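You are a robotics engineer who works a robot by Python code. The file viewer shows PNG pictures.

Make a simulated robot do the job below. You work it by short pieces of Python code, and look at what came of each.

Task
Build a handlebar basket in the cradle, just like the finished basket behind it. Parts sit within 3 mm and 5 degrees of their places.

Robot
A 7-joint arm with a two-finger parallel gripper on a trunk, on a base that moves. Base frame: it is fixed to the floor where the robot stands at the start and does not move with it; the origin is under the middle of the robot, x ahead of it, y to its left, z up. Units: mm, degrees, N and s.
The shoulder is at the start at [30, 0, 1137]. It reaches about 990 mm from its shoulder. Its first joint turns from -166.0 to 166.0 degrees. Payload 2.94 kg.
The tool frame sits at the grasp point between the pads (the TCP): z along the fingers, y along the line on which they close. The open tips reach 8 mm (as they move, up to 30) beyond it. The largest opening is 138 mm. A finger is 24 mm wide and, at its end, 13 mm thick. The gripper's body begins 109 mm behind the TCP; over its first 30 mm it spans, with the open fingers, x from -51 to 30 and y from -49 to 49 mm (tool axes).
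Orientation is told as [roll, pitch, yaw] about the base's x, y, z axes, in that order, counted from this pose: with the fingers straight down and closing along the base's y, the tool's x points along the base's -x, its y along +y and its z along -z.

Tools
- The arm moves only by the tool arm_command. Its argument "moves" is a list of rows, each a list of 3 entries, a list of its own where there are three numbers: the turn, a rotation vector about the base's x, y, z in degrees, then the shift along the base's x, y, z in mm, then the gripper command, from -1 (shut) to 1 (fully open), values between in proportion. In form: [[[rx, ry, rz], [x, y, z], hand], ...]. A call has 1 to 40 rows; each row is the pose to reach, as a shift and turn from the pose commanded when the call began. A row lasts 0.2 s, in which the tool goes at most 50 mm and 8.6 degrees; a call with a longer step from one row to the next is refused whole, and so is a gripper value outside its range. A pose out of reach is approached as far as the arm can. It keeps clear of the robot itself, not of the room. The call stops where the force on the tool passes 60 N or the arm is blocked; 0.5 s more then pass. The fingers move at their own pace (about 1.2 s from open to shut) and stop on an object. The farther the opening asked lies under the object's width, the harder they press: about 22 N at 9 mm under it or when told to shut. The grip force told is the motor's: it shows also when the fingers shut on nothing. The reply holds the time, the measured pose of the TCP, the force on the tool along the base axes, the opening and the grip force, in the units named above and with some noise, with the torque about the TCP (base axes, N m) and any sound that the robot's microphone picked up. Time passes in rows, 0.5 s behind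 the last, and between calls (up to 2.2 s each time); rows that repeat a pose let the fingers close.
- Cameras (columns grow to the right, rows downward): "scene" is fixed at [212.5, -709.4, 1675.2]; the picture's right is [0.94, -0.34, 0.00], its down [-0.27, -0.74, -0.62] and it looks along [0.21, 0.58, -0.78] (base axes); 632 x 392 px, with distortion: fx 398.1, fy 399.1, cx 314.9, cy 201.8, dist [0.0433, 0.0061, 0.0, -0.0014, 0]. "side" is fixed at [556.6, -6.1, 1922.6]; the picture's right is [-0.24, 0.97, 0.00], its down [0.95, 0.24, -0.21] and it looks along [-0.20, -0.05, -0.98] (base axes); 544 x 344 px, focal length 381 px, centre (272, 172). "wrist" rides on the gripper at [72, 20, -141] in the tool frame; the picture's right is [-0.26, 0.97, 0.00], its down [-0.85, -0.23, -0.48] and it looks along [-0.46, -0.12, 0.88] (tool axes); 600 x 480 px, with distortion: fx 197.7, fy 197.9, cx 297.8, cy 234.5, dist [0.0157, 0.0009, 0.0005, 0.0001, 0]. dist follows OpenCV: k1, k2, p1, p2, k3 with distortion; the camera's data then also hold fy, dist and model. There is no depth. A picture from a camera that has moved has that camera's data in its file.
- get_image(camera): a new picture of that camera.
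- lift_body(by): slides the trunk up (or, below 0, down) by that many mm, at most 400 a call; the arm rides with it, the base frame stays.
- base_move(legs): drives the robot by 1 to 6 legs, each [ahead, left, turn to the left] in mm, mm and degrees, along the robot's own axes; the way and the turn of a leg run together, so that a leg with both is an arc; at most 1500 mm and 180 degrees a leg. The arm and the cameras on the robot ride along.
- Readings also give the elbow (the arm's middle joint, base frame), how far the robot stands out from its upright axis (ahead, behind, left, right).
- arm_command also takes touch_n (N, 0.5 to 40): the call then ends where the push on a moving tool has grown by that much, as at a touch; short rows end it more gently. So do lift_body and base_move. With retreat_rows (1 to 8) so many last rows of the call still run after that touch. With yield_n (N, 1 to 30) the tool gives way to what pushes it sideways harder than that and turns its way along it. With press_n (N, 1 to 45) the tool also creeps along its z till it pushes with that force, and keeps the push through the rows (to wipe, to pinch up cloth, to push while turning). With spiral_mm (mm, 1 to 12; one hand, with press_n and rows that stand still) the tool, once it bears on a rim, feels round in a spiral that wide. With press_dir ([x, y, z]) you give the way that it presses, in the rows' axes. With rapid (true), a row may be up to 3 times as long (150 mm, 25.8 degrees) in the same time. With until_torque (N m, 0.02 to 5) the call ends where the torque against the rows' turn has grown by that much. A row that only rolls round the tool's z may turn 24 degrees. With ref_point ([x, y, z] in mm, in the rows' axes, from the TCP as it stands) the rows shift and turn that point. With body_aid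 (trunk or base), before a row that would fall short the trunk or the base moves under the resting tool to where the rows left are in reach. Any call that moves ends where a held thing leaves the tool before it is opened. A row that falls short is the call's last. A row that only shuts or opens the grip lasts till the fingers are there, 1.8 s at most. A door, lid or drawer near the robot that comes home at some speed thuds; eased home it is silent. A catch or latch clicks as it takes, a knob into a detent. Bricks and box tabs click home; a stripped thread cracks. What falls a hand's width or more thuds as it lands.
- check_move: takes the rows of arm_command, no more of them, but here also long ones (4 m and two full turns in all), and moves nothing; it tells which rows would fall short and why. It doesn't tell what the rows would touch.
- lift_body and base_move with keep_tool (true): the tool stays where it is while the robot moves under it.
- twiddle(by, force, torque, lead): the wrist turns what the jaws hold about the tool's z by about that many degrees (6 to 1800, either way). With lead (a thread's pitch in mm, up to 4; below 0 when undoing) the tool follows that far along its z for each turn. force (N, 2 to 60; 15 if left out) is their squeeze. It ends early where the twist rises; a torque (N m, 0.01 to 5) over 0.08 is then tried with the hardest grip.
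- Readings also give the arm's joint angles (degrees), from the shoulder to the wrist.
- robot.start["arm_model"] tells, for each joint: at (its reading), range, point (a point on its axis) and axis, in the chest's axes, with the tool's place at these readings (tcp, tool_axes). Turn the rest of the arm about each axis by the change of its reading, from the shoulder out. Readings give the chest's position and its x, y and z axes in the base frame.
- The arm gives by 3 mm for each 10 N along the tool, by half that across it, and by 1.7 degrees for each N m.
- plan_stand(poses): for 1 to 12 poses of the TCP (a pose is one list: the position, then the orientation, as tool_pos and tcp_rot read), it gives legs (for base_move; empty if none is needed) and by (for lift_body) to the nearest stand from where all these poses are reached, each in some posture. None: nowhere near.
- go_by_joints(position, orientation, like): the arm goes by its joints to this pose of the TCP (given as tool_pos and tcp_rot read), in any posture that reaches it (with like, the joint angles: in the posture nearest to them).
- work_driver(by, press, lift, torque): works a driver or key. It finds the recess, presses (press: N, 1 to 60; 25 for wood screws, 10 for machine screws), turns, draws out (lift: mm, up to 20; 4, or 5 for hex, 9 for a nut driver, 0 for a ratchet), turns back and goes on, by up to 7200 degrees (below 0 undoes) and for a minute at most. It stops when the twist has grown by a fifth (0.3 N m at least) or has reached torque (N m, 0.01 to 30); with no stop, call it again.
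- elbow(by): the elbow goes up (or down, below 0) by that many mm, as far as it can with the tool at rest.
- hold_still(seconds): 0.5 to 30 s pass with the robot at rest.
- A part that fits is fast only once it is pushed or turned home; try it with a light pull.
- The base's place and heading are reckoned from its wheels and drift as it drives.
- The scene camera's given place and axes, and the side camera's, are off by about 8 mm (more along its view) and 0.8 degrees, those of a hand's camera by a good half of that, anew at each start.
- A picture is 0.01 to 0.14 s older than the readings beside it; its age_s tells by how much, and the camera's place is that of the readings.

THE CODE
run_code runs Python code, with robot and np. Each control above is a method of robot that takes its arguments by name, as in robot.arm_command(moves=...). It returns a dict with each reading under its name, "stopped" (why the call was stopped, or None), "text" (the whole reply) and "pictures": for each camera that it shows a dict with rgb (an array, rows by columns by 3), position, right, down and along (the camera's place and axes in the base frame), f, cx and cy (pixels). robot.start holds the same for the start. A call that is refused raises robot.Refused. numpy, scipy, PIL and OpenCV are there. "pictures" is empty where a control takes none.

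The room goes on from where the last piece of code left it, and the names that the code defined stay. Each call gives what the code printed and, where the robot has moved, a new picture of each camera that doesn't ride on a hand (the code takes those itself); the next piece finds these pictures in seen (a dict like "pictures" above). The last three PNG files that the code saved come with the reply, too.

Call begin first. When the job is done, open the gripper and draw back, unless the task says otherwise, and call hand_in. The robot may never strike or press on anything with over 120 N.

Request:
begin()

```text
The code runs in /workdir/runs/start0.
t: 0.0
tool_pos: [167.6, -419.7, 1078.3]
tcp_rot: [0.0, 0.0, 0.1]
ft_force: [0.5, -0.2, -0.1]
wrist_torque: [0.0, -0.02, -0.02]
width: 137.7
gripper_force: 0.2
joint angles: [60.0, 13.5, -13.7, 104.0, 3.6, 62.9, -75.0]
elbow: [79.9, -106.8, 1478.4]
trunk travel left (down, up): [-357.0, 96.0]
robot x, y, heading: [0.5, -0.5, -0.2]
stands out: [283.0, 283.0, 283.0, 513.0]
chest position: [0.2, -0.3, 1136.6]
chest axes: [[1.0, 0.0, 0.0], [0.0, 1.0, 0.0], [0.0, 0.0, 1.0]]
at 0 s; pictures: scene, side
```

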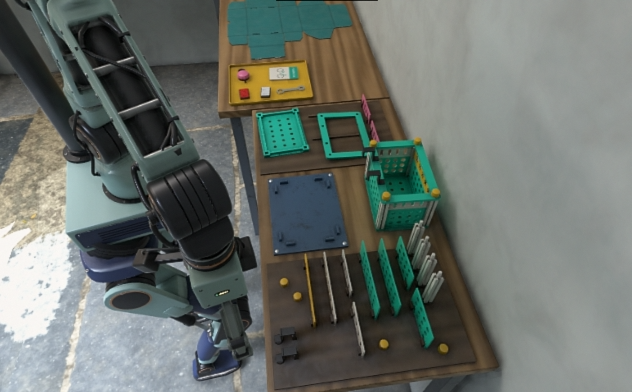

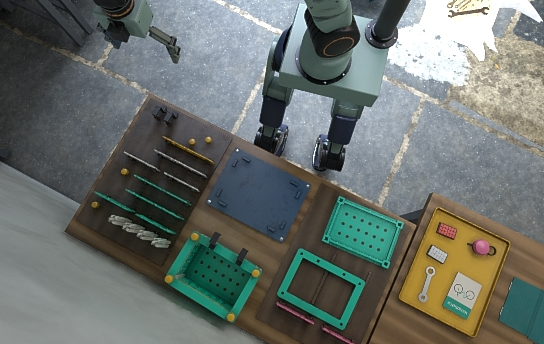

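```python
from PIL import Image
import cv2, json, os
print(robot.start.keys())
for k,v in robot.start.items():
    if k not in ('pictures',):
        print(k, v)
P=robot.start['pictures']
for k,v in P.items():
    print(k,{a:(b if a!='rgb' else b.shape) for a,b in v.items()})
def up(img,name,box=None,s=3):
    im=Image.fromarray(img)
    if box: im=im.crop(box)
    im=im.resize((int(im.width*s),int(im.height*s)),Image.LANCZOS)
    im.save(name)
up(P['scene']['rgb'],'a.png',(230,80,510,392),4)
up(P['side']['rgb'],'b.png',(60,80,420,344),4)
r=robot.get_image(camera='wrist')
print(r['text'])
up(r['pictures']['wrist']['rgb'],'c.png',None,2)
```

```text
dict_keys(['stopped', 'text', 't', 'tool_pos', 'tcp_rot', 'ft_force', 'wrist_torque', 'width', 'gripper_force', 'joint angles', 'elbow', 'trunk travel left (down, up)', 'robot x, y, heading', 'stands out', 'chest position', 'chest axes', 'pictures', 'arm_model'])
stopped None
text t: 0.0
tool_pos: [167.6, -419.7, 1078.3]
tcp_rot: [0.0, 0.0, 0.1]
ft_force: [0.5, -0.2, -0.1]
wrist_torque: [0.0, -0.02, -0.02]
width: 137.7
gripper_force: 0.2
joint angles: [60.0, 13.5, -13.7, 104.0, 3.6, 62.9, -75.0]
elbow: [79.9, -106.8, 1478.4]
trunk travel left (down, up): [-357.0, 96.0]
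robot x, y, heading: [0.5, -0.5, -0.2]
stands out: [283.0, 283.0, 283.0, 513.0]
chest position: [0.2, -0.3, 1136.6]
chest axes: [[1.0, 0.0, 0.0], [0.0, 1.0, 0.0], [0.0, 0.0, 1.0]]
t 0.0
tool_pos [167.6, -419.7, 1078.3]
tcp_rot [0.0, 0.0, 0.1]
ft_force [0.5, -0.2, -0.1]
wrist_torque [0.0, -0.02, -0.02]
width 137.7
gripper_force 0.2
joint angles [60.0, 13.5, -13.7, 104.0, 3.6, 62.9, -75.0]
elbow [79.9, -106.8, 1478.4]
trunk travel left (down, up) [-357.0, 96.0]
robot x, y, heading [0.5, -0.5, -0.2]
stands out [283.0, 283.0, 283.0, 513.0]
chest position [0.2, -0.3, 1136.6]
chest axes [[1.0, 0.0, 0.0], [0.0, 1.0, 0.0], [0.0, 0.0, 1.0]]
arm_model {'at': [60.01, 13.48, -13.74, 103.98, 3.56, 62.95, -75.0], 'range': [[-164.0, 164.0], [-84.0, 118.0], [-147.0, 147.0], [2.0, 147.0], [-164.0, 164.0], [-115.0, 115.0], [-172.0, 172.0]], 'point': [[30.0, 0.0, -140.0], [30.0, 0.0, 0.0], [42.6, -21.8, 105.0], [81.1, -104.7, 342.3], [113.0, -215.5, 321.8], [167.8, -420.3, 213.6], [167.8, -420.3, 143.6]], 'axis': [[0.0, 0.0, -1.0], [0.8661, 0.4999, 0.0], [0.1166, -0.2019, 0.9724], [0.9568, 0.2856, -0.0554], [0.2305, -0.8603, -0.4547], [0.9659, 0.2588, 0.0], [0.0, -0.0001, -1.0]], 'slides': [False, False, False, False, False, False, False], 'tcp': [167.8, -420.3, -58.4], 'tool_axes': [[-1.0, 0.0001, 0.0], [0.0001, 1.0, -0.0001], [0.0, -0.0001, -1.0]]}
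scene {'position': array([ 212.5, -709.4, 1675.2]), 'right': array([ 0.9393, -0.343 ,  0.    ]), 'down': array([-0.2685, -0.7353, -0.6223]), 'along': array([ 0.2135,  0.5846, -0.7828]), 'f': 398.1, 'cx': 314.9, 'cy': 201.8, 'fy': 399.1, 'dist': array([ 0.0433,  0.0061,  0.    , -0.0014,  0.    ]), 'model': 'radial', 'age_s': 0.079, 'rgb': (392, 632, 3)}
wrist {'position': array([  94.6, -399.8, 1219.8]), 'right': array([2.621e-01, 9.651e-01, 1.000e-04]), 'down': array([ 0.8492, -0.2307,  0.4751]), 'along': array([ 0.4586, -0.1244, -0.8799]), 'f': 197.7, 'cx': 297.8, 'cy': 234.5, 'fy': 197.9, 'dist': array([0.0157, 0.0009, 0.0005, 0.0001, 0.    ]), 'model': 'radial', 'age_s': 0.015, 'rgb': (480, 600, 3)}
side {'position': array([ 556.6,   -6.1, 1922.6]), 'right': array([-0.2413,  0.9704,  0.    ]), 'down': array([ 0.9491,  0.236 , -0.2084]), 'along': array([-0.2022, -0.0503, -0.9781]), 'f': 381.3, 'cx': 272.0, 'cy': 172.0, 'age_s': 0.098, 'rgb': (344, 544, 3)}
taken
at 0 s; pictures: a.png, b.png, c.png
```

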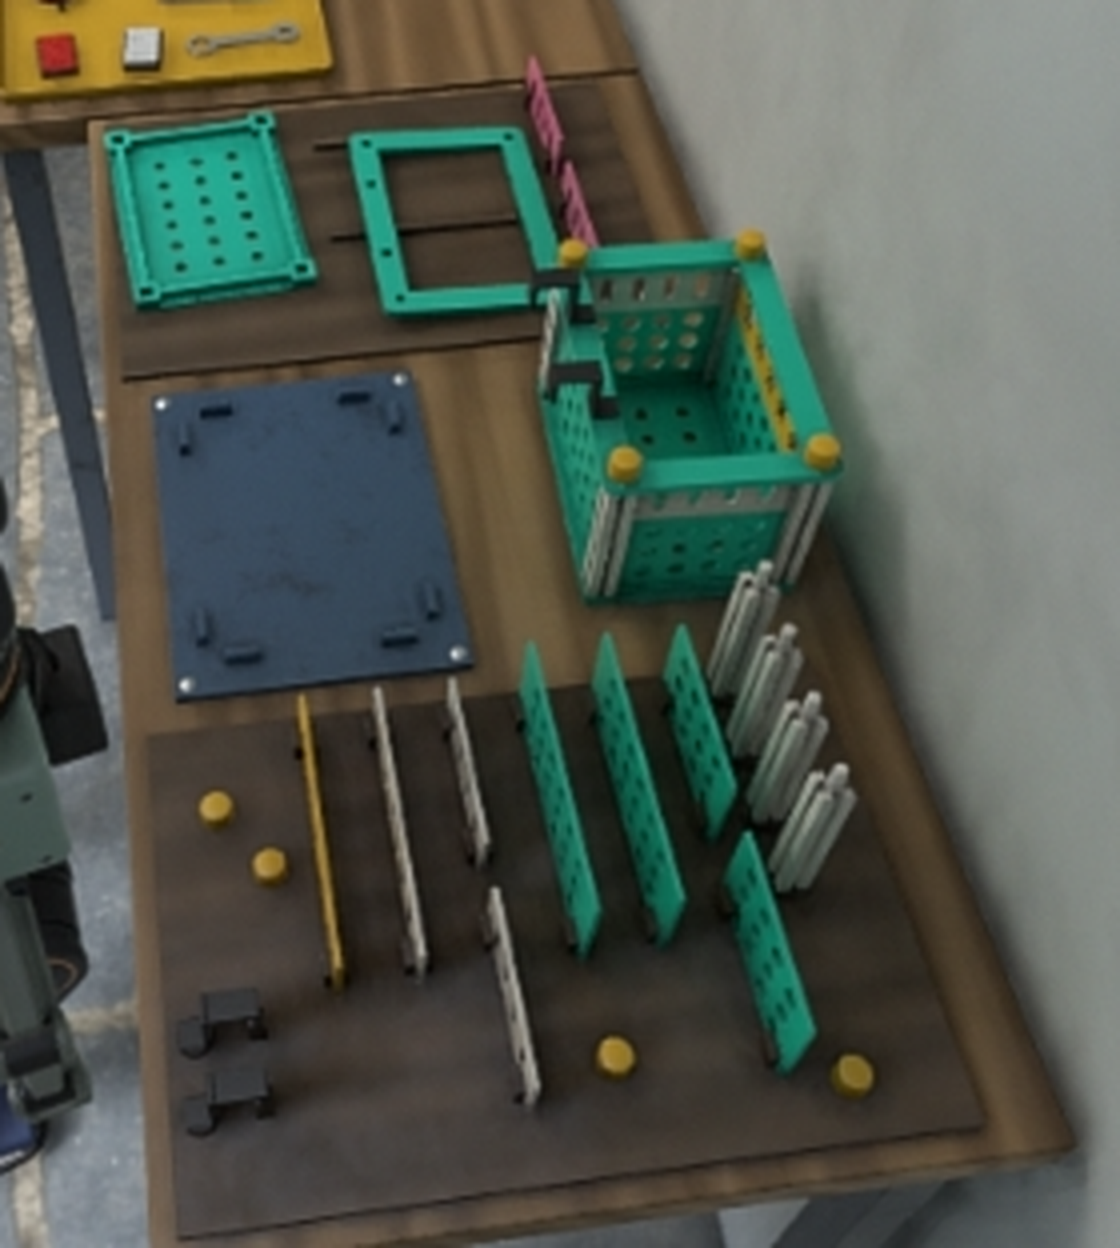

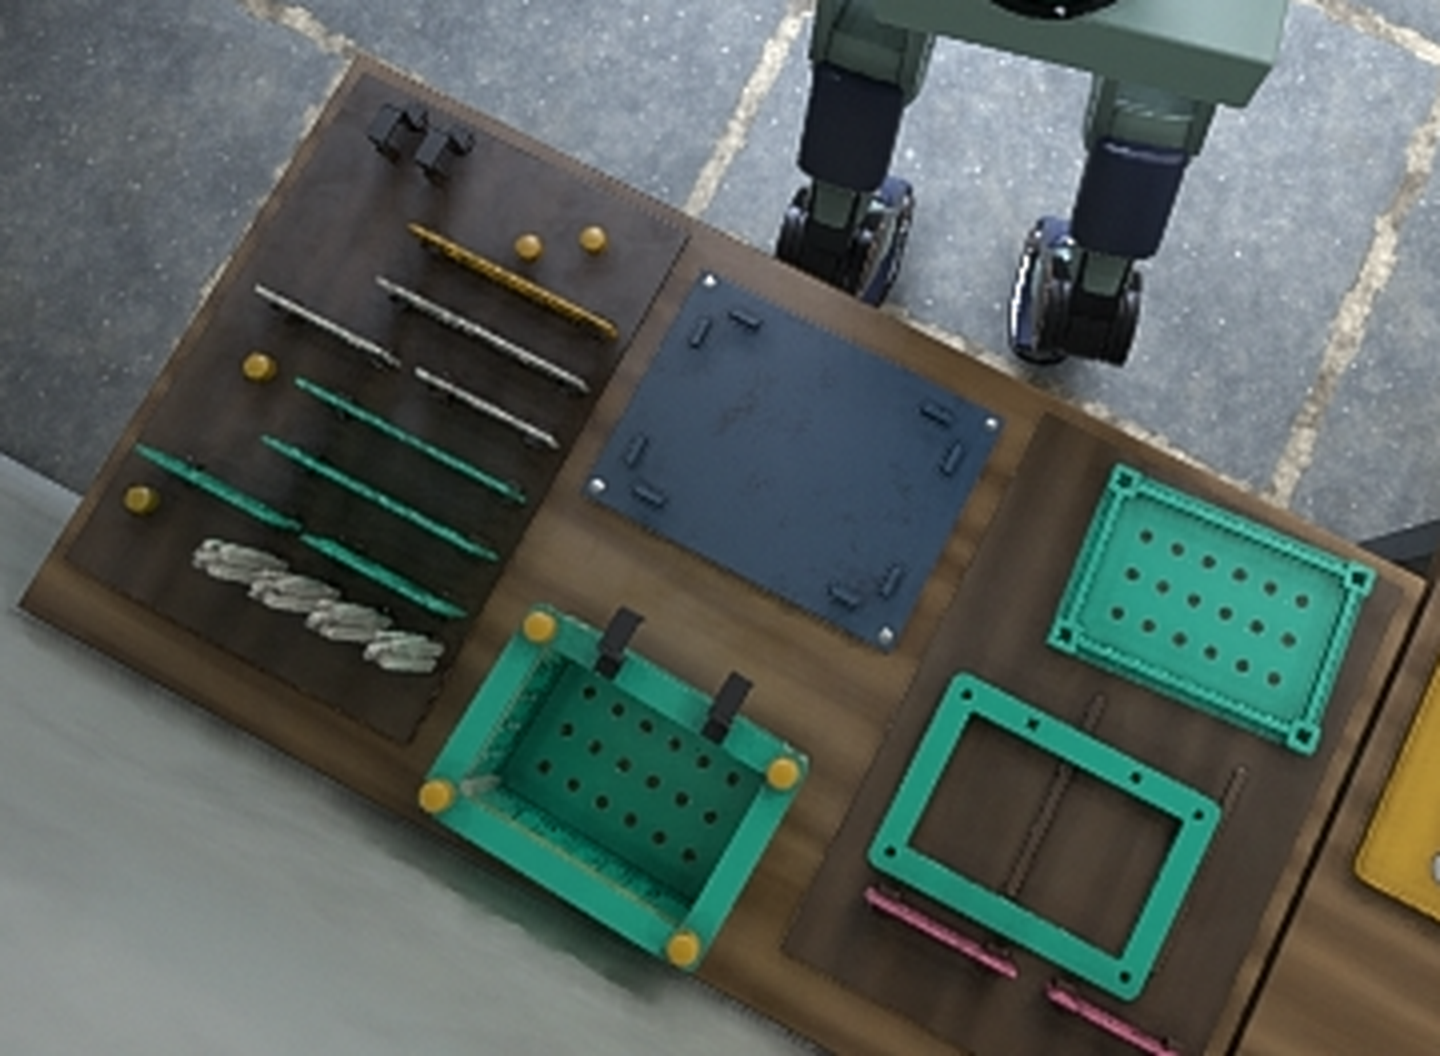

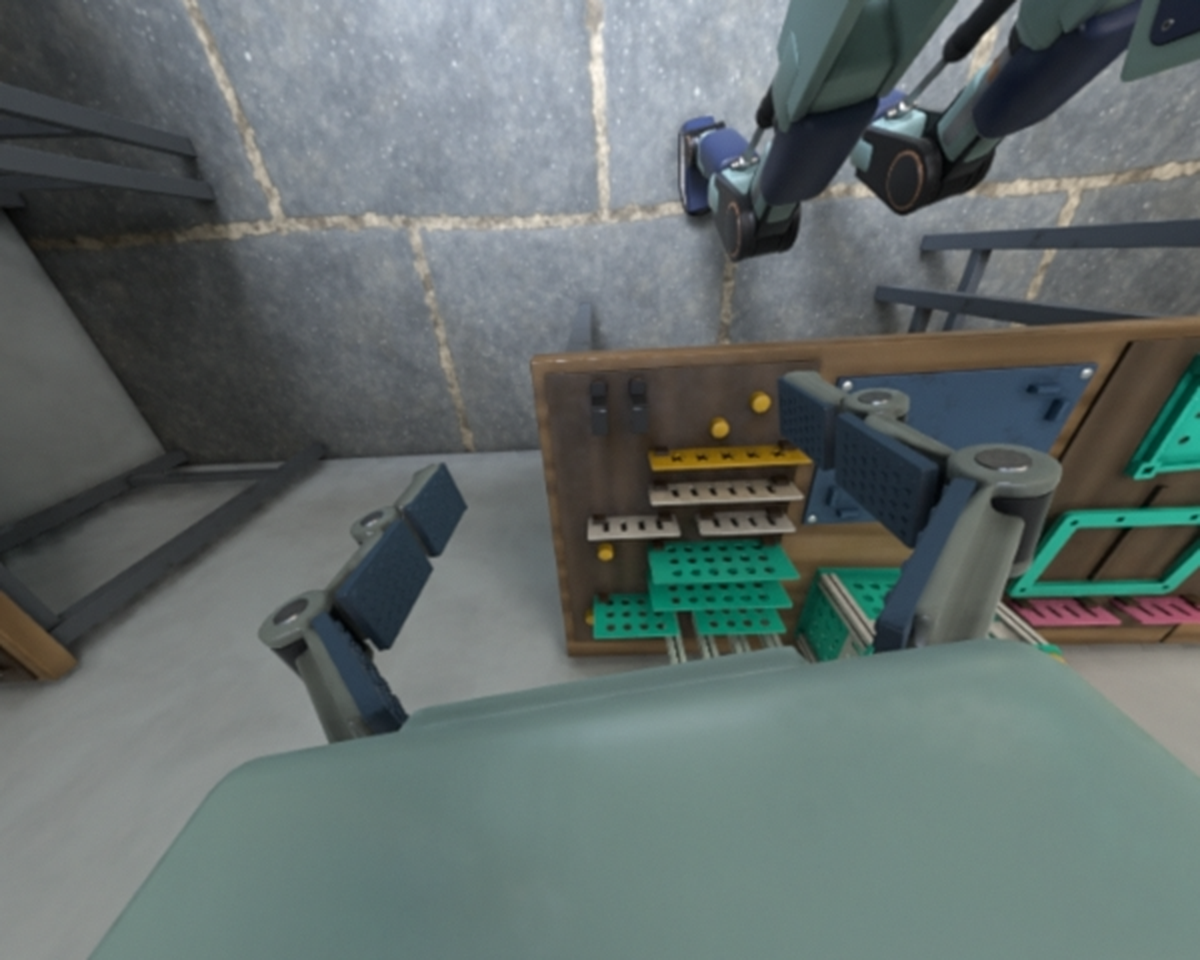

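```python
from scipy.spatial.transform import Rotation as Rot
from scipy.optimize import least_squares
np.set_printoptions(precision=2,suppress=True,linewidth=160)
R0=np.diag([-1.,1,-1])
def rpy2R(rpy): return Rot.from_euler('xyz',rpy,degrees=True).as_matrix()@R0
def R2rpy(R): return Rot.from_matrix(R@R0.T).as_euler('xyz',degrees=True)
def camR(c):
    M=np.array([c['right'],c['down'],c['along']],float).T
    u,s,vt=np.linalg.svd(M); return u@vt
def camK(c): return np.array([[c['f'],0,c['cx']],[0,c.get('fy',c['f']),c['cy']],[0,0,1.]])
def camD(c): return np.array(c.get('dist',np.zeros(5)),float)
def proj(c,X):
    X=np.atleast_2d(np.array(X,float)); Y=(X-c['position'])@camR(c)
    p,_=cv2.projectPoints(Y.reshape(-1,1,3),np.zeros(3),np.zeros(3),camK(c),camD(c))
    return p.reshape(-1,2)
def ray(c,uv):
    uv=np.atleast_2d(np.array(uv,float))
    n=cv2.undistortPoints(uv.reshape(-1,1,2),camK(c),camD(c)).reshape(-1,2)
    d=np.c_[n,np.ones(len(n))]@camR(c).T
    return d/np.linalg.norm(d,axis=1)[:,None]
def onz(c,uv,z):
    d=ray(c,uv); t=(z-c['position'][2])/d[:,2]
    return c['position']+d*t[:,None]
def tri(obs):
    A=np.zeros((3,3));b=np.zeros(3)
    for c,uv in obs:
        d=ray(c,uv)[0]; M=np.eye(3)-np.outer(d,d); A+=M; b+=M@c['position']
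    X=np.linalg.solve(A,b)
    return X,[float(np.linalg.norm(proj(c,X)[0]-uv)) for c,uv in obs]
sc=P['scene'];sd=P['side'];wr=P['wrist']
def A_(x,y): return (230+(x+.5)/4-.5,80+(y+.5)/4-.5)
def B_(x,y): return (60+(x+.5)/4-.5,80+(y+.5)/4-.5)
pts={'cr_nl':((161,404),(991,423)),'cr_fl':((400,379),(885,635)),'cr_nr':((186,685),(710,281)),'cr_fr':((458,653),(597,486)),
'cap_nl':((573,250),(783,773)),'cap_fl':((750,241),(683,948)),'cap_nr':((624,461),(539,626)),'cap_fr':((823,450),(435,796)),
'c1':((215,805),(594,238)),'c2':((269,863),(528,246)),'c3':((615,1054),(258,367)),'c4':((853,1073),(141,499)),
'base_nl':((118,139),(1359,578)),'base_fl':((260,121),(1302,737)),'base_nr':((149,291),(1126,481)),'base_fr':((301,268),(1066,636)),
'rim_nl':((366,143),(1198,814)),'rim_fl':((509,136),(1125,977)),'rim_nr':((400,298),(966,693))}
for k,(a,b) in pts.items():
    print(k,*tri([(sc,A_(*a)),(sd,B_(*b))]))
```

```text
cr_nl [347.05  45.82 822.85] [1.4937050837675723, 1.4445829728107635]
cr_fl [514.48   6.45 826.51] [1.51388236175982, 1.5504307670161566]
cr_nr [ 295.05 -182.57  822.74] [2.696306136313508, 2.241933656686606]
cr_fr [ 462.78 -221.63  825.99] [2.339335639985141, 2.059405737816158]
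cap_nl [615.62 -36.14 956.18] [1.5062134754621215, 1.6301801312994773]
cap_fl [728.06 -68.87 956.15] [1.396026206117674, 1.5601004094219282]
cap_nr [ 567.01 -207.24  955.29] [2.078845343651452, 1.976933579508122]
cap_fr [ 680.51 -240.03  955.1 ] [1.910727534804144, 1.872607546290071]
c1 [ 286.61 -273.12  833.94] [2.8898625615335, 2.2630028936356723]
c2 [ 304.57 -318.8   835.  ] [2.966118792664206, 2.2754395469467728]
c3 [ 440.15 -483.23  838.4 ] [3.2890023548038894, 2.3991494645744225]
c4 [ 551.37 -533.52  838.89] [3.2098953385915534, 2.3598859294520667]
base_nl [393.59 323.89 833.73] [0.8658561339612786, 0.9783572774747251]
base_fl [510.27 304.96 834.07] [0.47754770534095775, 0.5641727180224487]
base_nr [367.58 148.58 833.22] [1.675423508194547, 1.725407012616138]
base_fr [483.68 130.64 834.29] [1.0314648961528787, 1.1110373730425556]
rim_nl [579.06 243.16 839.74] [0.8196429816686103, 0.9728240852001454]
rim_fl [694.46 217.52 833.92] [0.7480704321408902, 0.921015787394577]
rim_nr [539.63  70.47 839.61] [1.3165897975805936, 1.4133292335077812]
at 0 s; pictures: none, as the robot has not moved
```

```python
import pickle
S={'last':robot.start,'grip':1.0,'cmd':None}
LOG=[]
def upd(r):
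    S['last']=r; return r
def pose(r=None):
    r=r or S['last']; return np.array(r['tool_pos'],float),rpy2R(r['tcp_rot'])
def brief(r,tag=''):
    print(tag,'t',r['t'],'pos',r['tool_pos'],'rot',r['tcp_rot'],'F',r['ft_force'],'T',r['wrist_torque'],'w',r['width'],'g',r['gripper_force'],'stop',r['stopped'])
    ex=[l for l in r['text'].split('\n') if not any(l.startswith(k) for k in ('t:','tool_pos','tcp_rot','ft_force','wrist_torque','width','gripper_force','joint angles','elbow','trunk travel','robot x','stands out','chest'))]
    if ex: print('   ',' | '.join(ex))
def cur():
    return S['cmd'] if S['cmd'] is not None else pose()
def send(rows,**kw):
    p,R=cur()
    r=upd(robot.arm_command(moves=rows,**kw))
    S['grip']=rows[-1][2]
    if r['stopped'] is None and not any(k in kw for k in ('press_n','yield_n','spiral_mm','ref_point')):
        S['cmd']=(p+np.array(rows[-1][1]),Rot.from_rotvec(rows[-1][0],degrees=True).as_matrix()@R)
    else: S['cmd']=None
    return r
def mkrows(dp,rv,g,v=40,w=7.5,hold=1,ease=True):
    dp=np.array(dp,float);rv=np.array(rv,float)
    n=max(np.linalg.norm(dp)/v,np.linalg.norm(rv)/w,1e-6)
    if ease and n>1:
        N=int(np.ceil(n))+2
        wt=np.ones(N); wt[0]=wt[-1]=1/3; 
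        if N>3: wt[1]=wt[-2]=2/3
        else: wt[1]=2/3
        s=np.cumsum(wt)/wt.sum()
    else:
        N=int(np.ceil(n)); s=np.arange(1,N+1)/N
    rows=[[list(map(float,rv*k)),list(map(float,dp*k)),float(g)] for k in s]
    return rows+[rows[-1]]*hold
def goto(p=None,R=None,g=None,v=40,w=7.5,hold=1,quiet=False,rv=None,**kw):
    p0,Rc=cur()
    p=p0 if p is None else np.array(p,float)
    R=Rc if R is None else (rpy2R(R) if np.ndim(R)==1 else R)
    g=S['grip'] if g is None else g
    if rv is None: rv=Rot.from_matrix(R@Rc.T).as_rotvec(degrees=True)
    rv=np.array(rv,float)
    rows=mkrows(p-p0,rv,g,v,w,hold)
    if len(rows)>40:
        k=int(np.ceil(len(rows)/34))
        for i in range(k):
            r=send(mkrows((p-p0)/k,rv/k,g,v,w,hold if i==k-1 else 0),**kw)
            if r['stopped']: break
    else: r=send(rows,**kw)
    if not quiet or r['stopped']: brief(r)
    return r
PICS=[]
def snap(tag=''):
    r=robot.get_image(camera='wrist'); c=r['pictures']['wrist']
    c=dict(c); c['tag']=tag
    rr=r if 'tool_pos' in r else S['last']
    c['tp']=np.array(rr['tool_pos'],float); c['trot']=np.array(rr['tcp_rot'],float); c['width']=rr['width']; c['q']=rr.get('joint angles')
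    PICS.append(c); c['id']=len(PICS)-1
    return c
r=robot.get_image(camera='wrist'); print(r.keys())
r=goto([167.6,-419.7,1110],[0,0,0])
r=goto([430,-110,1100],[0,0,2])
print(r['text'])
c=snap('over cradle'); up(c['rgb'],'a.png',None,2)
```

```text
dict_keys(['stopped', 'text', 'taken', 'pictures'])
 t 0.8 pos [168.7, -421.3, 1111.5] rot [0.0, 0.0, 0.1] F [0.4, 0.0, -0.2] T [-0.04, -0.02, -0.01] w 137.7 g 0.0 stop None
    joints allow a turn about the tool's z of: [300.0, -100.0]
 t 4.0 pos [427.5, -110.5, 1101.1] rot [0.1, -0.2, 1.8] F [0.1, -1.0, -0.3] T [-0.02, -0.02, -0.02] w 137.7 g 0.1 stop None
    joints allow a turn about the tool's z of: [190.0, -160.0]
t: 4.0
tool_pos: [427.5, -110.5, 1101.1]
tcp_rot: [0.1, -0.2, 1.8]
ft_force: [0.1, -1.0, -0.3]
wrist_torque: [-0.02, -0.02, -0.02]
width: 137.7
gripper_force: 0.1
joint angles: [24.8, 7.6, 10.2, 107.6, -1.3, 64.7, -15.9]
elbow: [107.2, -28.8, 1490.0]
joints allow a turn about the tool's z of: [190.0, -160.0]
trunk travel left (down, up): [-357.0, 96.0]
robot x, y, heading: [0.5, -0.5, -0.2]
stands out: [479.0, 283.0, 283.0, 283.0]
chest position: [0.2, -0.3, 1136.6]
chest axes: [[1.0, 0.0, 0.0], [0.0, 1.0, 0.0], [0.0, 0.0, 1.0]]
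at 4 s; pictures: scene, side, a.png
```

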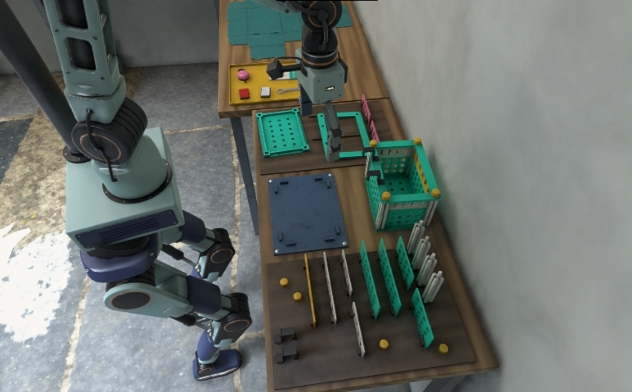

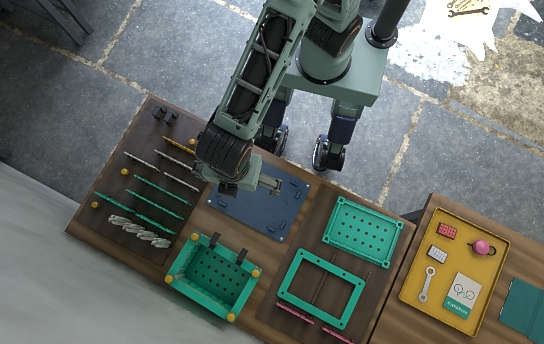

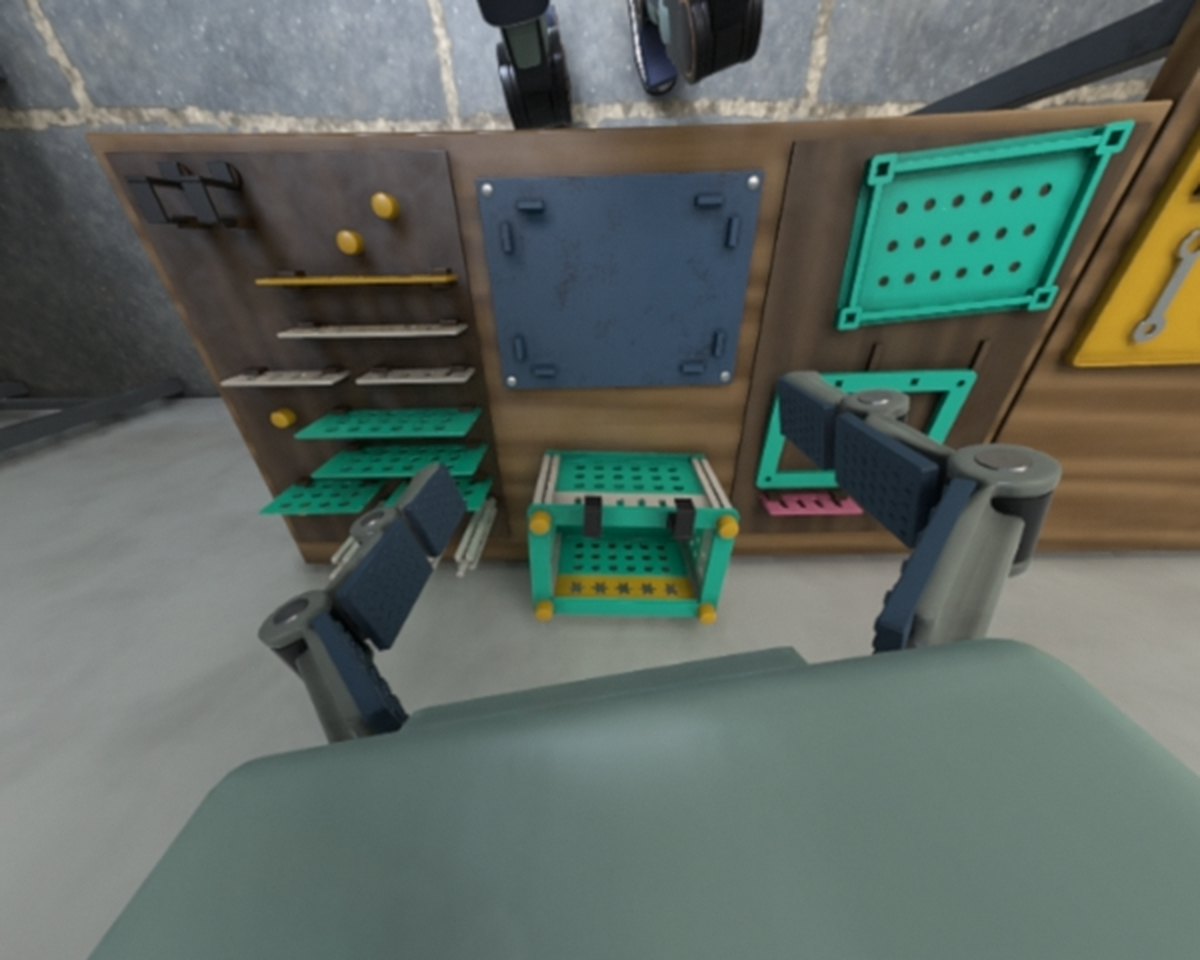

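```python
for i in range(3):
    r=upd(robot.hold_still(seconds=0.5)); brief(r)
poses=[[551,-533,835,0,0,-13],[600,-400,900,0,0,-13],[617,143,835,0,0,-13],[438,227,835,0,0,-13],[405,-88,835,0,0,-13],[250,-440,835,0,0,-13]]
try:
    r=robot.plan_stand(poses=poses); print(r['text'])
except Exception as e: print(e)
r=upd(robot.base_move(legs=[[20,-92,0]])); print(r['text']); S['cmd']=None
try:
    r=robot.plan_stand(poses=poses); print(r['text'])
except Exception as e: print(e)
```

```text
t 4.5 pos [427.3, -110.7, 1101.2] rot [0.1, -0.3, 1.8] F [-0.1, 0.7, -0.2] T [-0.03, 0.0, 0.02] w 137.7 g 0.1 stop None
    mean force: [-0.12, -0.01, 0.0]
 t 5.0 pos [427.3, -110.7, 1101.2] rot [0.1, -0.3, 1.8] F [-0.9, -1.1, -0.5] T [-0.01, 0.01, 0.01] w 137.7 g 0.0 stop None
    mean force: [0.12, -0.02, 0.01]
 t 5.5 pos [427.3, -110.7, 1101.2] rot [0.1, -0.2, 1.8] F [-0.6, -0.2, -0.8] T [-0.03, 0.03, 0.01] w 137.7 g 0.1 stop None
    mean force: [0.02, -0.47, 0.06]
legs: [[75.0, -150.0, 0.0]]
by: 0.0
t: 7.1
tool_pos: [446.0, -202.4, 1100.1]
tcp_rot: [0.1, -0.2, 1.7]
ft_force: [-0.7, 0.4, -0.7]
wrist_torque: [0.02, 0.0, -0.02]
width: 137.7
gripper_force: 0.0
joint angles: [24.9, 7.6, 10.1, 107.6, -1.2, 64.7, -16.1]
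elbow: [124.9, -120.4, 1489.0]
trunk travel left (down, up): [-357.0, 96.0]
robot x, y, heading: [21.4, -90.7, 0.1]
stands out: [479.0, 283.0, 283.0, 283.0]
chest position: [19.1, -90.0, 1137.3]
chest axes: [[1.0, -0.0023, 0.0001], [0.0023, 1.0, -0.0003], [-0.0001, 0.0003, 1.0]]
legs: [[75.0, -75.0, 0.0]]
by: 0.0
at 7 s; pictures: scene, side
```

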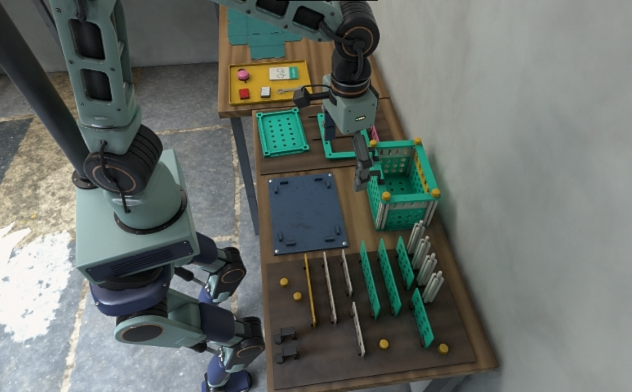

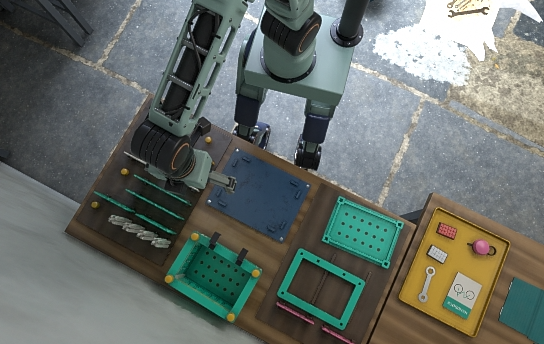

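```python
def chk(wps):
    p0,Rc=cur(); rows=[]
    for p,rpy in wps:
        R=rpy2R(rpy) if np.ndim(rpy)==1 else rpy
        rows.append([list(map(float,Rot.from_matrix(R@Rc.T).as_rotvec(degrees=True))),list(map(float,np.array(p)-p0)),1.0])
    r=robot.check_move(moves=rows); return r['text']
for p in poses+[[600,-400,1050,0,0,-13],[680,-300,900,0,0,-13],[690,130,835,0,0,-13],[310,-120,900,0,0,-13]]:
    print(p, chk([([p[0],p[1],1050],p[3:]),(p[:3],p[3:])]))
```

```text
[551, -533, 835, 0, 0, -13] every row is in reach
[600, -400, 900, 0, 0, -13] every row is in reach
[617, 143, 835, 0, 0, -13] every row is in reach
[438, 227, 835, 0, 0, -13] every row is in reach
[405, -88, 835, 0, 0, -13] every row is in reach
[250, -440, 835, 0, 0, -13] every row is in reach
[600, -400, 1050, 0, 0, -13] every row is in reach
[680, -300, 900, 0, 0, -13] every row is in reach
[690, 130, 835, 0, 0, -13] every row is in reach
[310, -120, 900, 0, 0, -13] every row is in reach
at 7 s; pictures: scene, side
```

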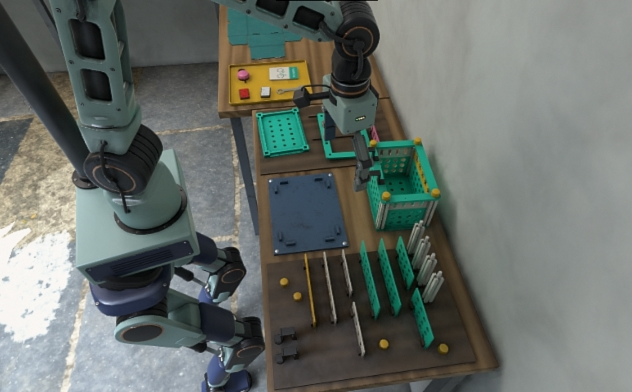

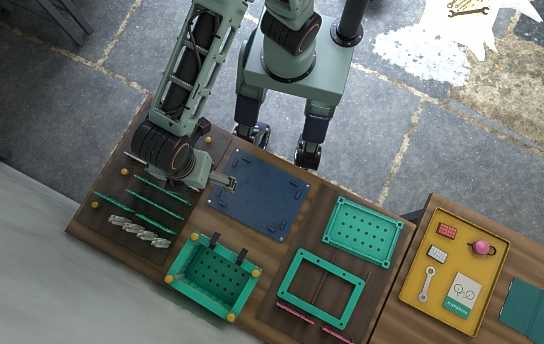

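```python
TF={'o':np.array([405.,-88,0]),'yaw':-13.0}
def Rz(d): return Rot.from_euler('z',d,degrees=True).as_matrix()
def Ry(d): return Rot.from_euler('y',d,degrees=True).as_matrix()
def Rx(d): return Rot.from_euler('x',d,degrees=True).as_matrix()
def W(a,b=None,z=None):
    v=np.array(a,float) if b is None else np.array([a,b,z],float)
    return v@Rz(TF['yaw']).T+TF['o']
def T(p): return (np.array(p,float)-TF['o'])@Rz(TF['yaw'])
def RT(yaw=0,pitch=0,roll=0): return Rz(TF['yaw']+yaw)@Ry(pitch)@Rx(roll)@R0
def look(a,b,z,yaw=0,pitch=0,roll=0,tag='',**kw):
    r=goto(W(a,b,z),RT(yaw,pitch,roll),quiet=True,hold=2,**kw)
    r=upd(robot.hold_still(seconds=0.5))
    c=snap(tag)
    print(c['id'],tag,'T',T(r['tool_pos']),r['tcp_rot'],'err',np.array(r['tool_pos'])-W(a,b,z),'q',r['joint angles'])
    return c
def sheet(cs,name,cols=2,s=1.0,box=None):
    ims=[Image.fromarray(c['rgb']) for c in cs]
    if box: ims=[i.crop(box) for i in ims]
    ims=[i.resize((int(i.width*s),int(i.height*s)),Image.LANCZOS) for i in ims]
    w,h=ims[0].size; rows=(len(ims)+cols-1)//cols
    o=Image.new('RGB',(w*cols,h*rows))
    for k,i in enumerate(ims): o.paste(i,((k%cols)*w,(k//cols)*h))
    o.save(name)
cs=[]
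cs.append(look(30,0,1000,0,tag='cal'))
cs.append(look(30,0,880,0,tag='cal'))
cs.append(look(10,60,920,30,tag='cal'))
cs.append(look(0,30,990,90,tag='cal'))
cs.append(look(0,0,990,0,20,0,tag='cal'))
cs.append(look(10,-60,990,-45,tag='cal'))
sheet(cs,'a.png',3,1.0)
```

```text
1 cal T [  33.26    0.39 1001.5 ] [-0.2, 0.0, -13.1] err [ 3.27 -0.35  1.5 ] q [12.9, 11.7, 13.8, 120.8, -4.0, 47.9, 16.2]
2 cal T [ 29.16   1.29 881.2 ] [-0.2, 0.0, -13.1] err [-0.53  1.45  1.2 ] q [8.9, 26.5, 10.1, 125.6, -9.8, 28.6, 21.8]
3 cal T [  9.27  60.33 920.2 ] [-0.1, -0.1, 17.0] err [-0.64  0.49  0.2 ] q [8.5, 21.8, 20.0, 125.1, -12.9, 35.0, 3.6]
4 cal T [  0.13  30.1  990.4 ] [-0.1, 0.1, 76.6] err [0.15 0.07 0.4 ] q [26.6, 11.5, 34.8, 125.6, -9.4, 45.3, -62.6]
5 cal T [  1.33  -0.41 990.1 ] [0.2, 20.0, -13.1] err [ 1.2 -0.7  0.1] q [17.6, 23.0, 18.4, 110.6, -2.6, 66.9, 15.0]
6 cal T [  9.76 -59.63 990.6 ] [0.2, -0.2, -58.0] err [-0.15  0.41  0.6 ] q [17.1, 8.6, 8.5, 127.1, -1.8, 44.2, 50.6]
at 24 s; pictures: scene, side, a.png
```

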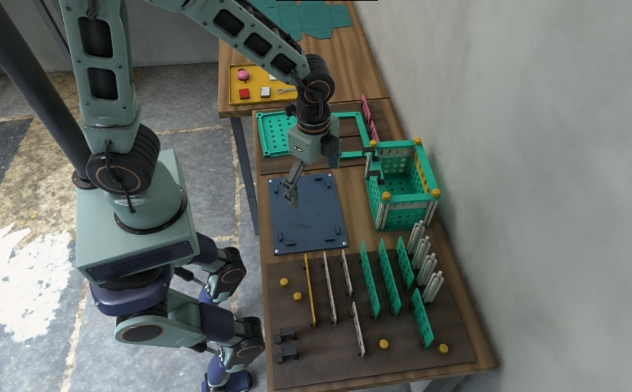

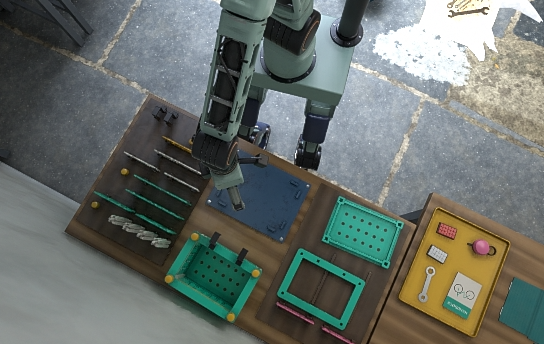

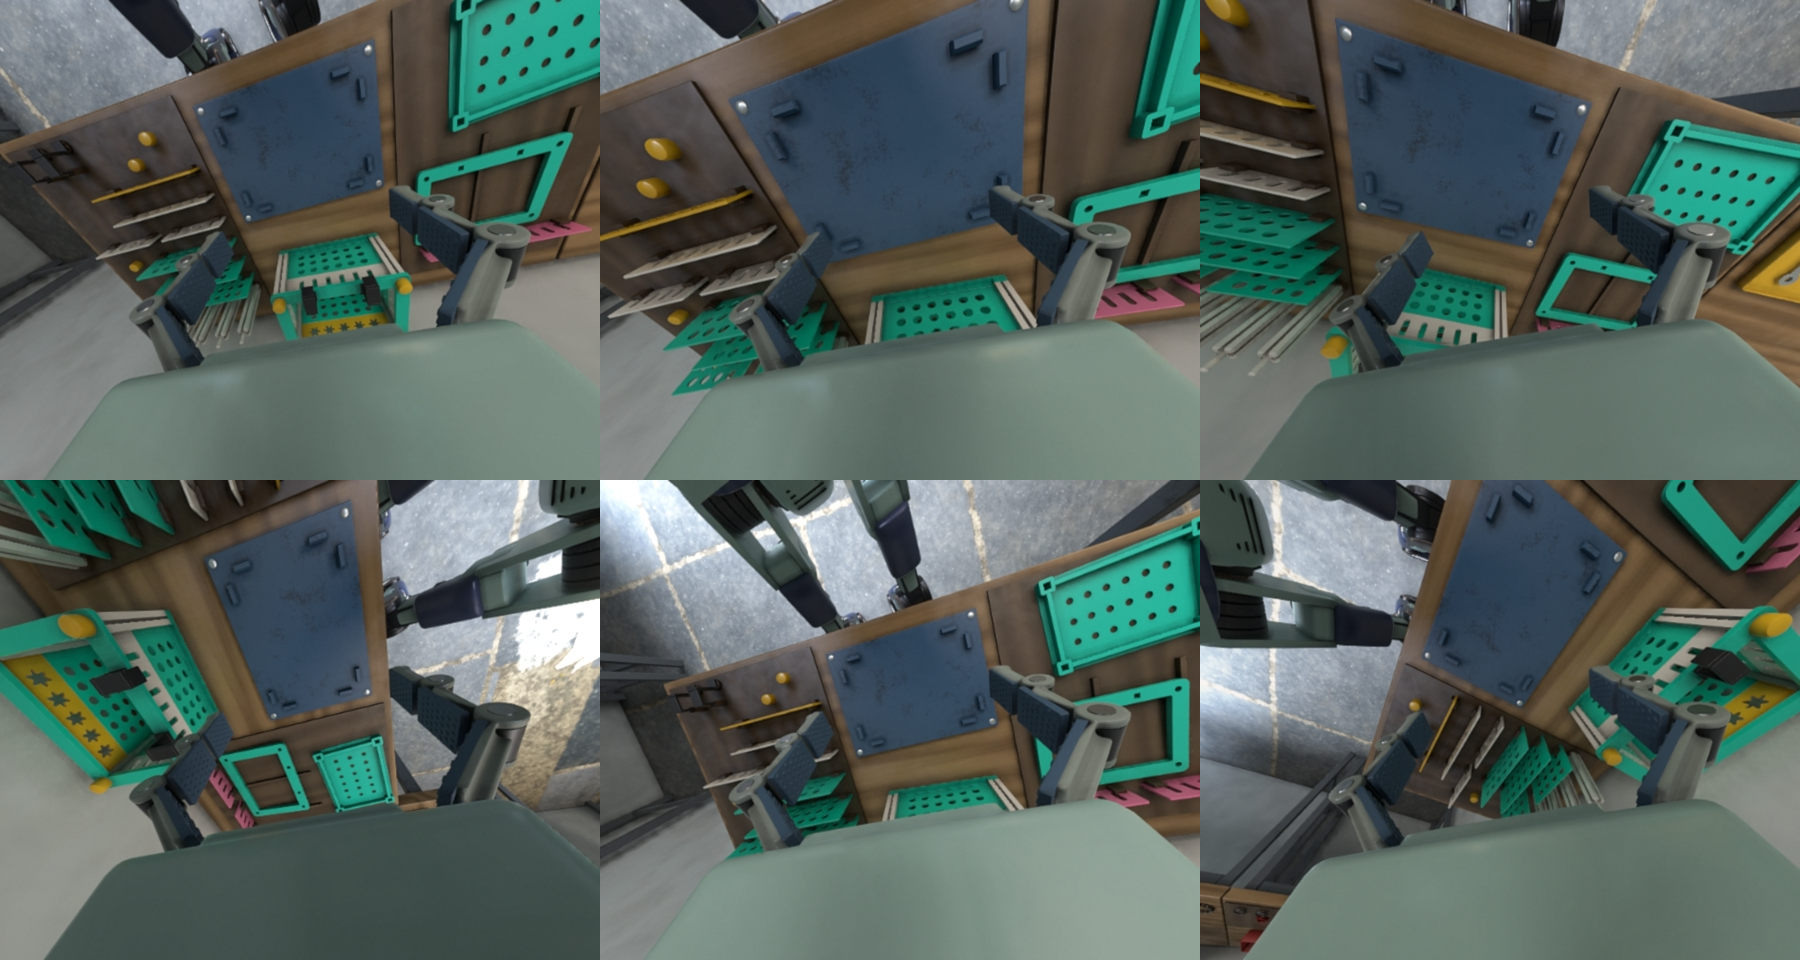

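```python
cs=[]
cs.append(look(-10,-30,1000,-100,tag='cal'))
cs.append(look(0,150,990,-60,tag='base'))
cs.append(look(0,310,900,0,tag='base'))
cs.append(look(30,330,880,15,tag='base'))
cs.append(look(-20,260,900,-90,tag='base'))
cs.append(look(150,300,930,15,tag='rim'))
sheet(cs,'a.png',3,1.0)
cs=[]
cs.append(look(150,200,1010,15,tag='rim'))
cs.append(look(180,40,1000,15,tag='basket'))
cs.append(look(240,20,1000,15,tag='basket'))
cs.append(look(200,-120,1000,15,tag='basket'))
cs.append(look(230,-240,1000,15,tag='posts'))
cs.append(look(130,-280,980,15,tag='panels'))
sheet(cs,'b.png',3,1.0)
```

```text
7 cal T [ -10.75  -29.47 1000.4 ] [-0.1, -0.2, -113.2] err [-0.61  0.68  0.4 ] q [8.6, 5.3, 5.2, 129.0, -0.9, 45.8, 110.3]
8 base T [  0.8  151.67 991.1 ] [0.0, 0.3, -72.9] err [1.16 1.44 1.1 ] q [-3.4, 17.5, 20.3, 115.5, -7.8, 48.2, 100.9]
9 base T [  0.49 309.95 900.3 ] [-0.1, 0.0, -13.4] err [ 0.47 -0.15  0.3 ] q [-14.2, 42.7, 29.8, 96.1, -26.7, 48.4, 68.8]
10 base T [ 30.72 330.58 880.6 ] [0.0, 0.0, 1.9] err [0.84 0.41 0.6 ] q [-13.7, 49.7, 31.6, 87.7, -30.7, 51.5, 53.6]
11 base T [-20.7  259.91 900.5 ] [0.0, 0.1, -103.2] err [-0.7   0.06  0.5 ] q [-27.5, 33.0, 7.6, 107.7, -6.3, 39.6, 141.8]
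12 rim T [149.88 298.57 929.6 ] [-0.1, 0.0, 1.6] err [-0.44 -1.37 -0.4 ] q [-8.1, 55.0, 31.7, 67.0, -28.3, 65.4, 38.4]
13 rim T [ 151.4   201.73 1009.7 ] [-0.1, 0.0, 1.6] err [ 1.75  1.37 -0.3 ] q [4.3, 40.9, 33.8, 79.3, -23.4, 66.8, 30.5]
14 basket T [ 180.69   41.51 1002.  ] [-0.1, 0.0, 1.6] err [1.02 1.32 2.  ] q [22.6, 36.7, 33.5, 88.0, -22.0, 62.0, 14.3]
15 basket T [241.86  21.05 999.4 ] [-0.1, 0.0, 1.6] err [ 2.05  0.6  -0.6 ] q [21.0, 45.0, 31.3, 73.0, -23.4, 68.3, 9.6]
16 basket T [ 201.88 -119.14  998.5 ] [-0.1, 0.0, 1.6] err [ 2.02  0.41 -1.5 ] q [38.3, 37.6, 32.1, 86.3, -21.5, 62.4, -3.3]
17 posts T [ 230.41 -239.2   999.3 ] [-0.1, 0.0, 1.6] err [ 0.58  0.69 -0.7 ] q [46.0, 44.9, 30.9, 72.8, -23.0, 68.4, -15.9]
18 panels T [ 130.93 -280.84  978.1 ] [-0.1, 0.0, 1.6] err [ 0.72 -1.03 -1.9 ] q [59.0, 34.5, 32.6, 95.4, -21.5, 56.5, -20.8]
at 56 s; pictures: scene, side, a.png, b.png
```

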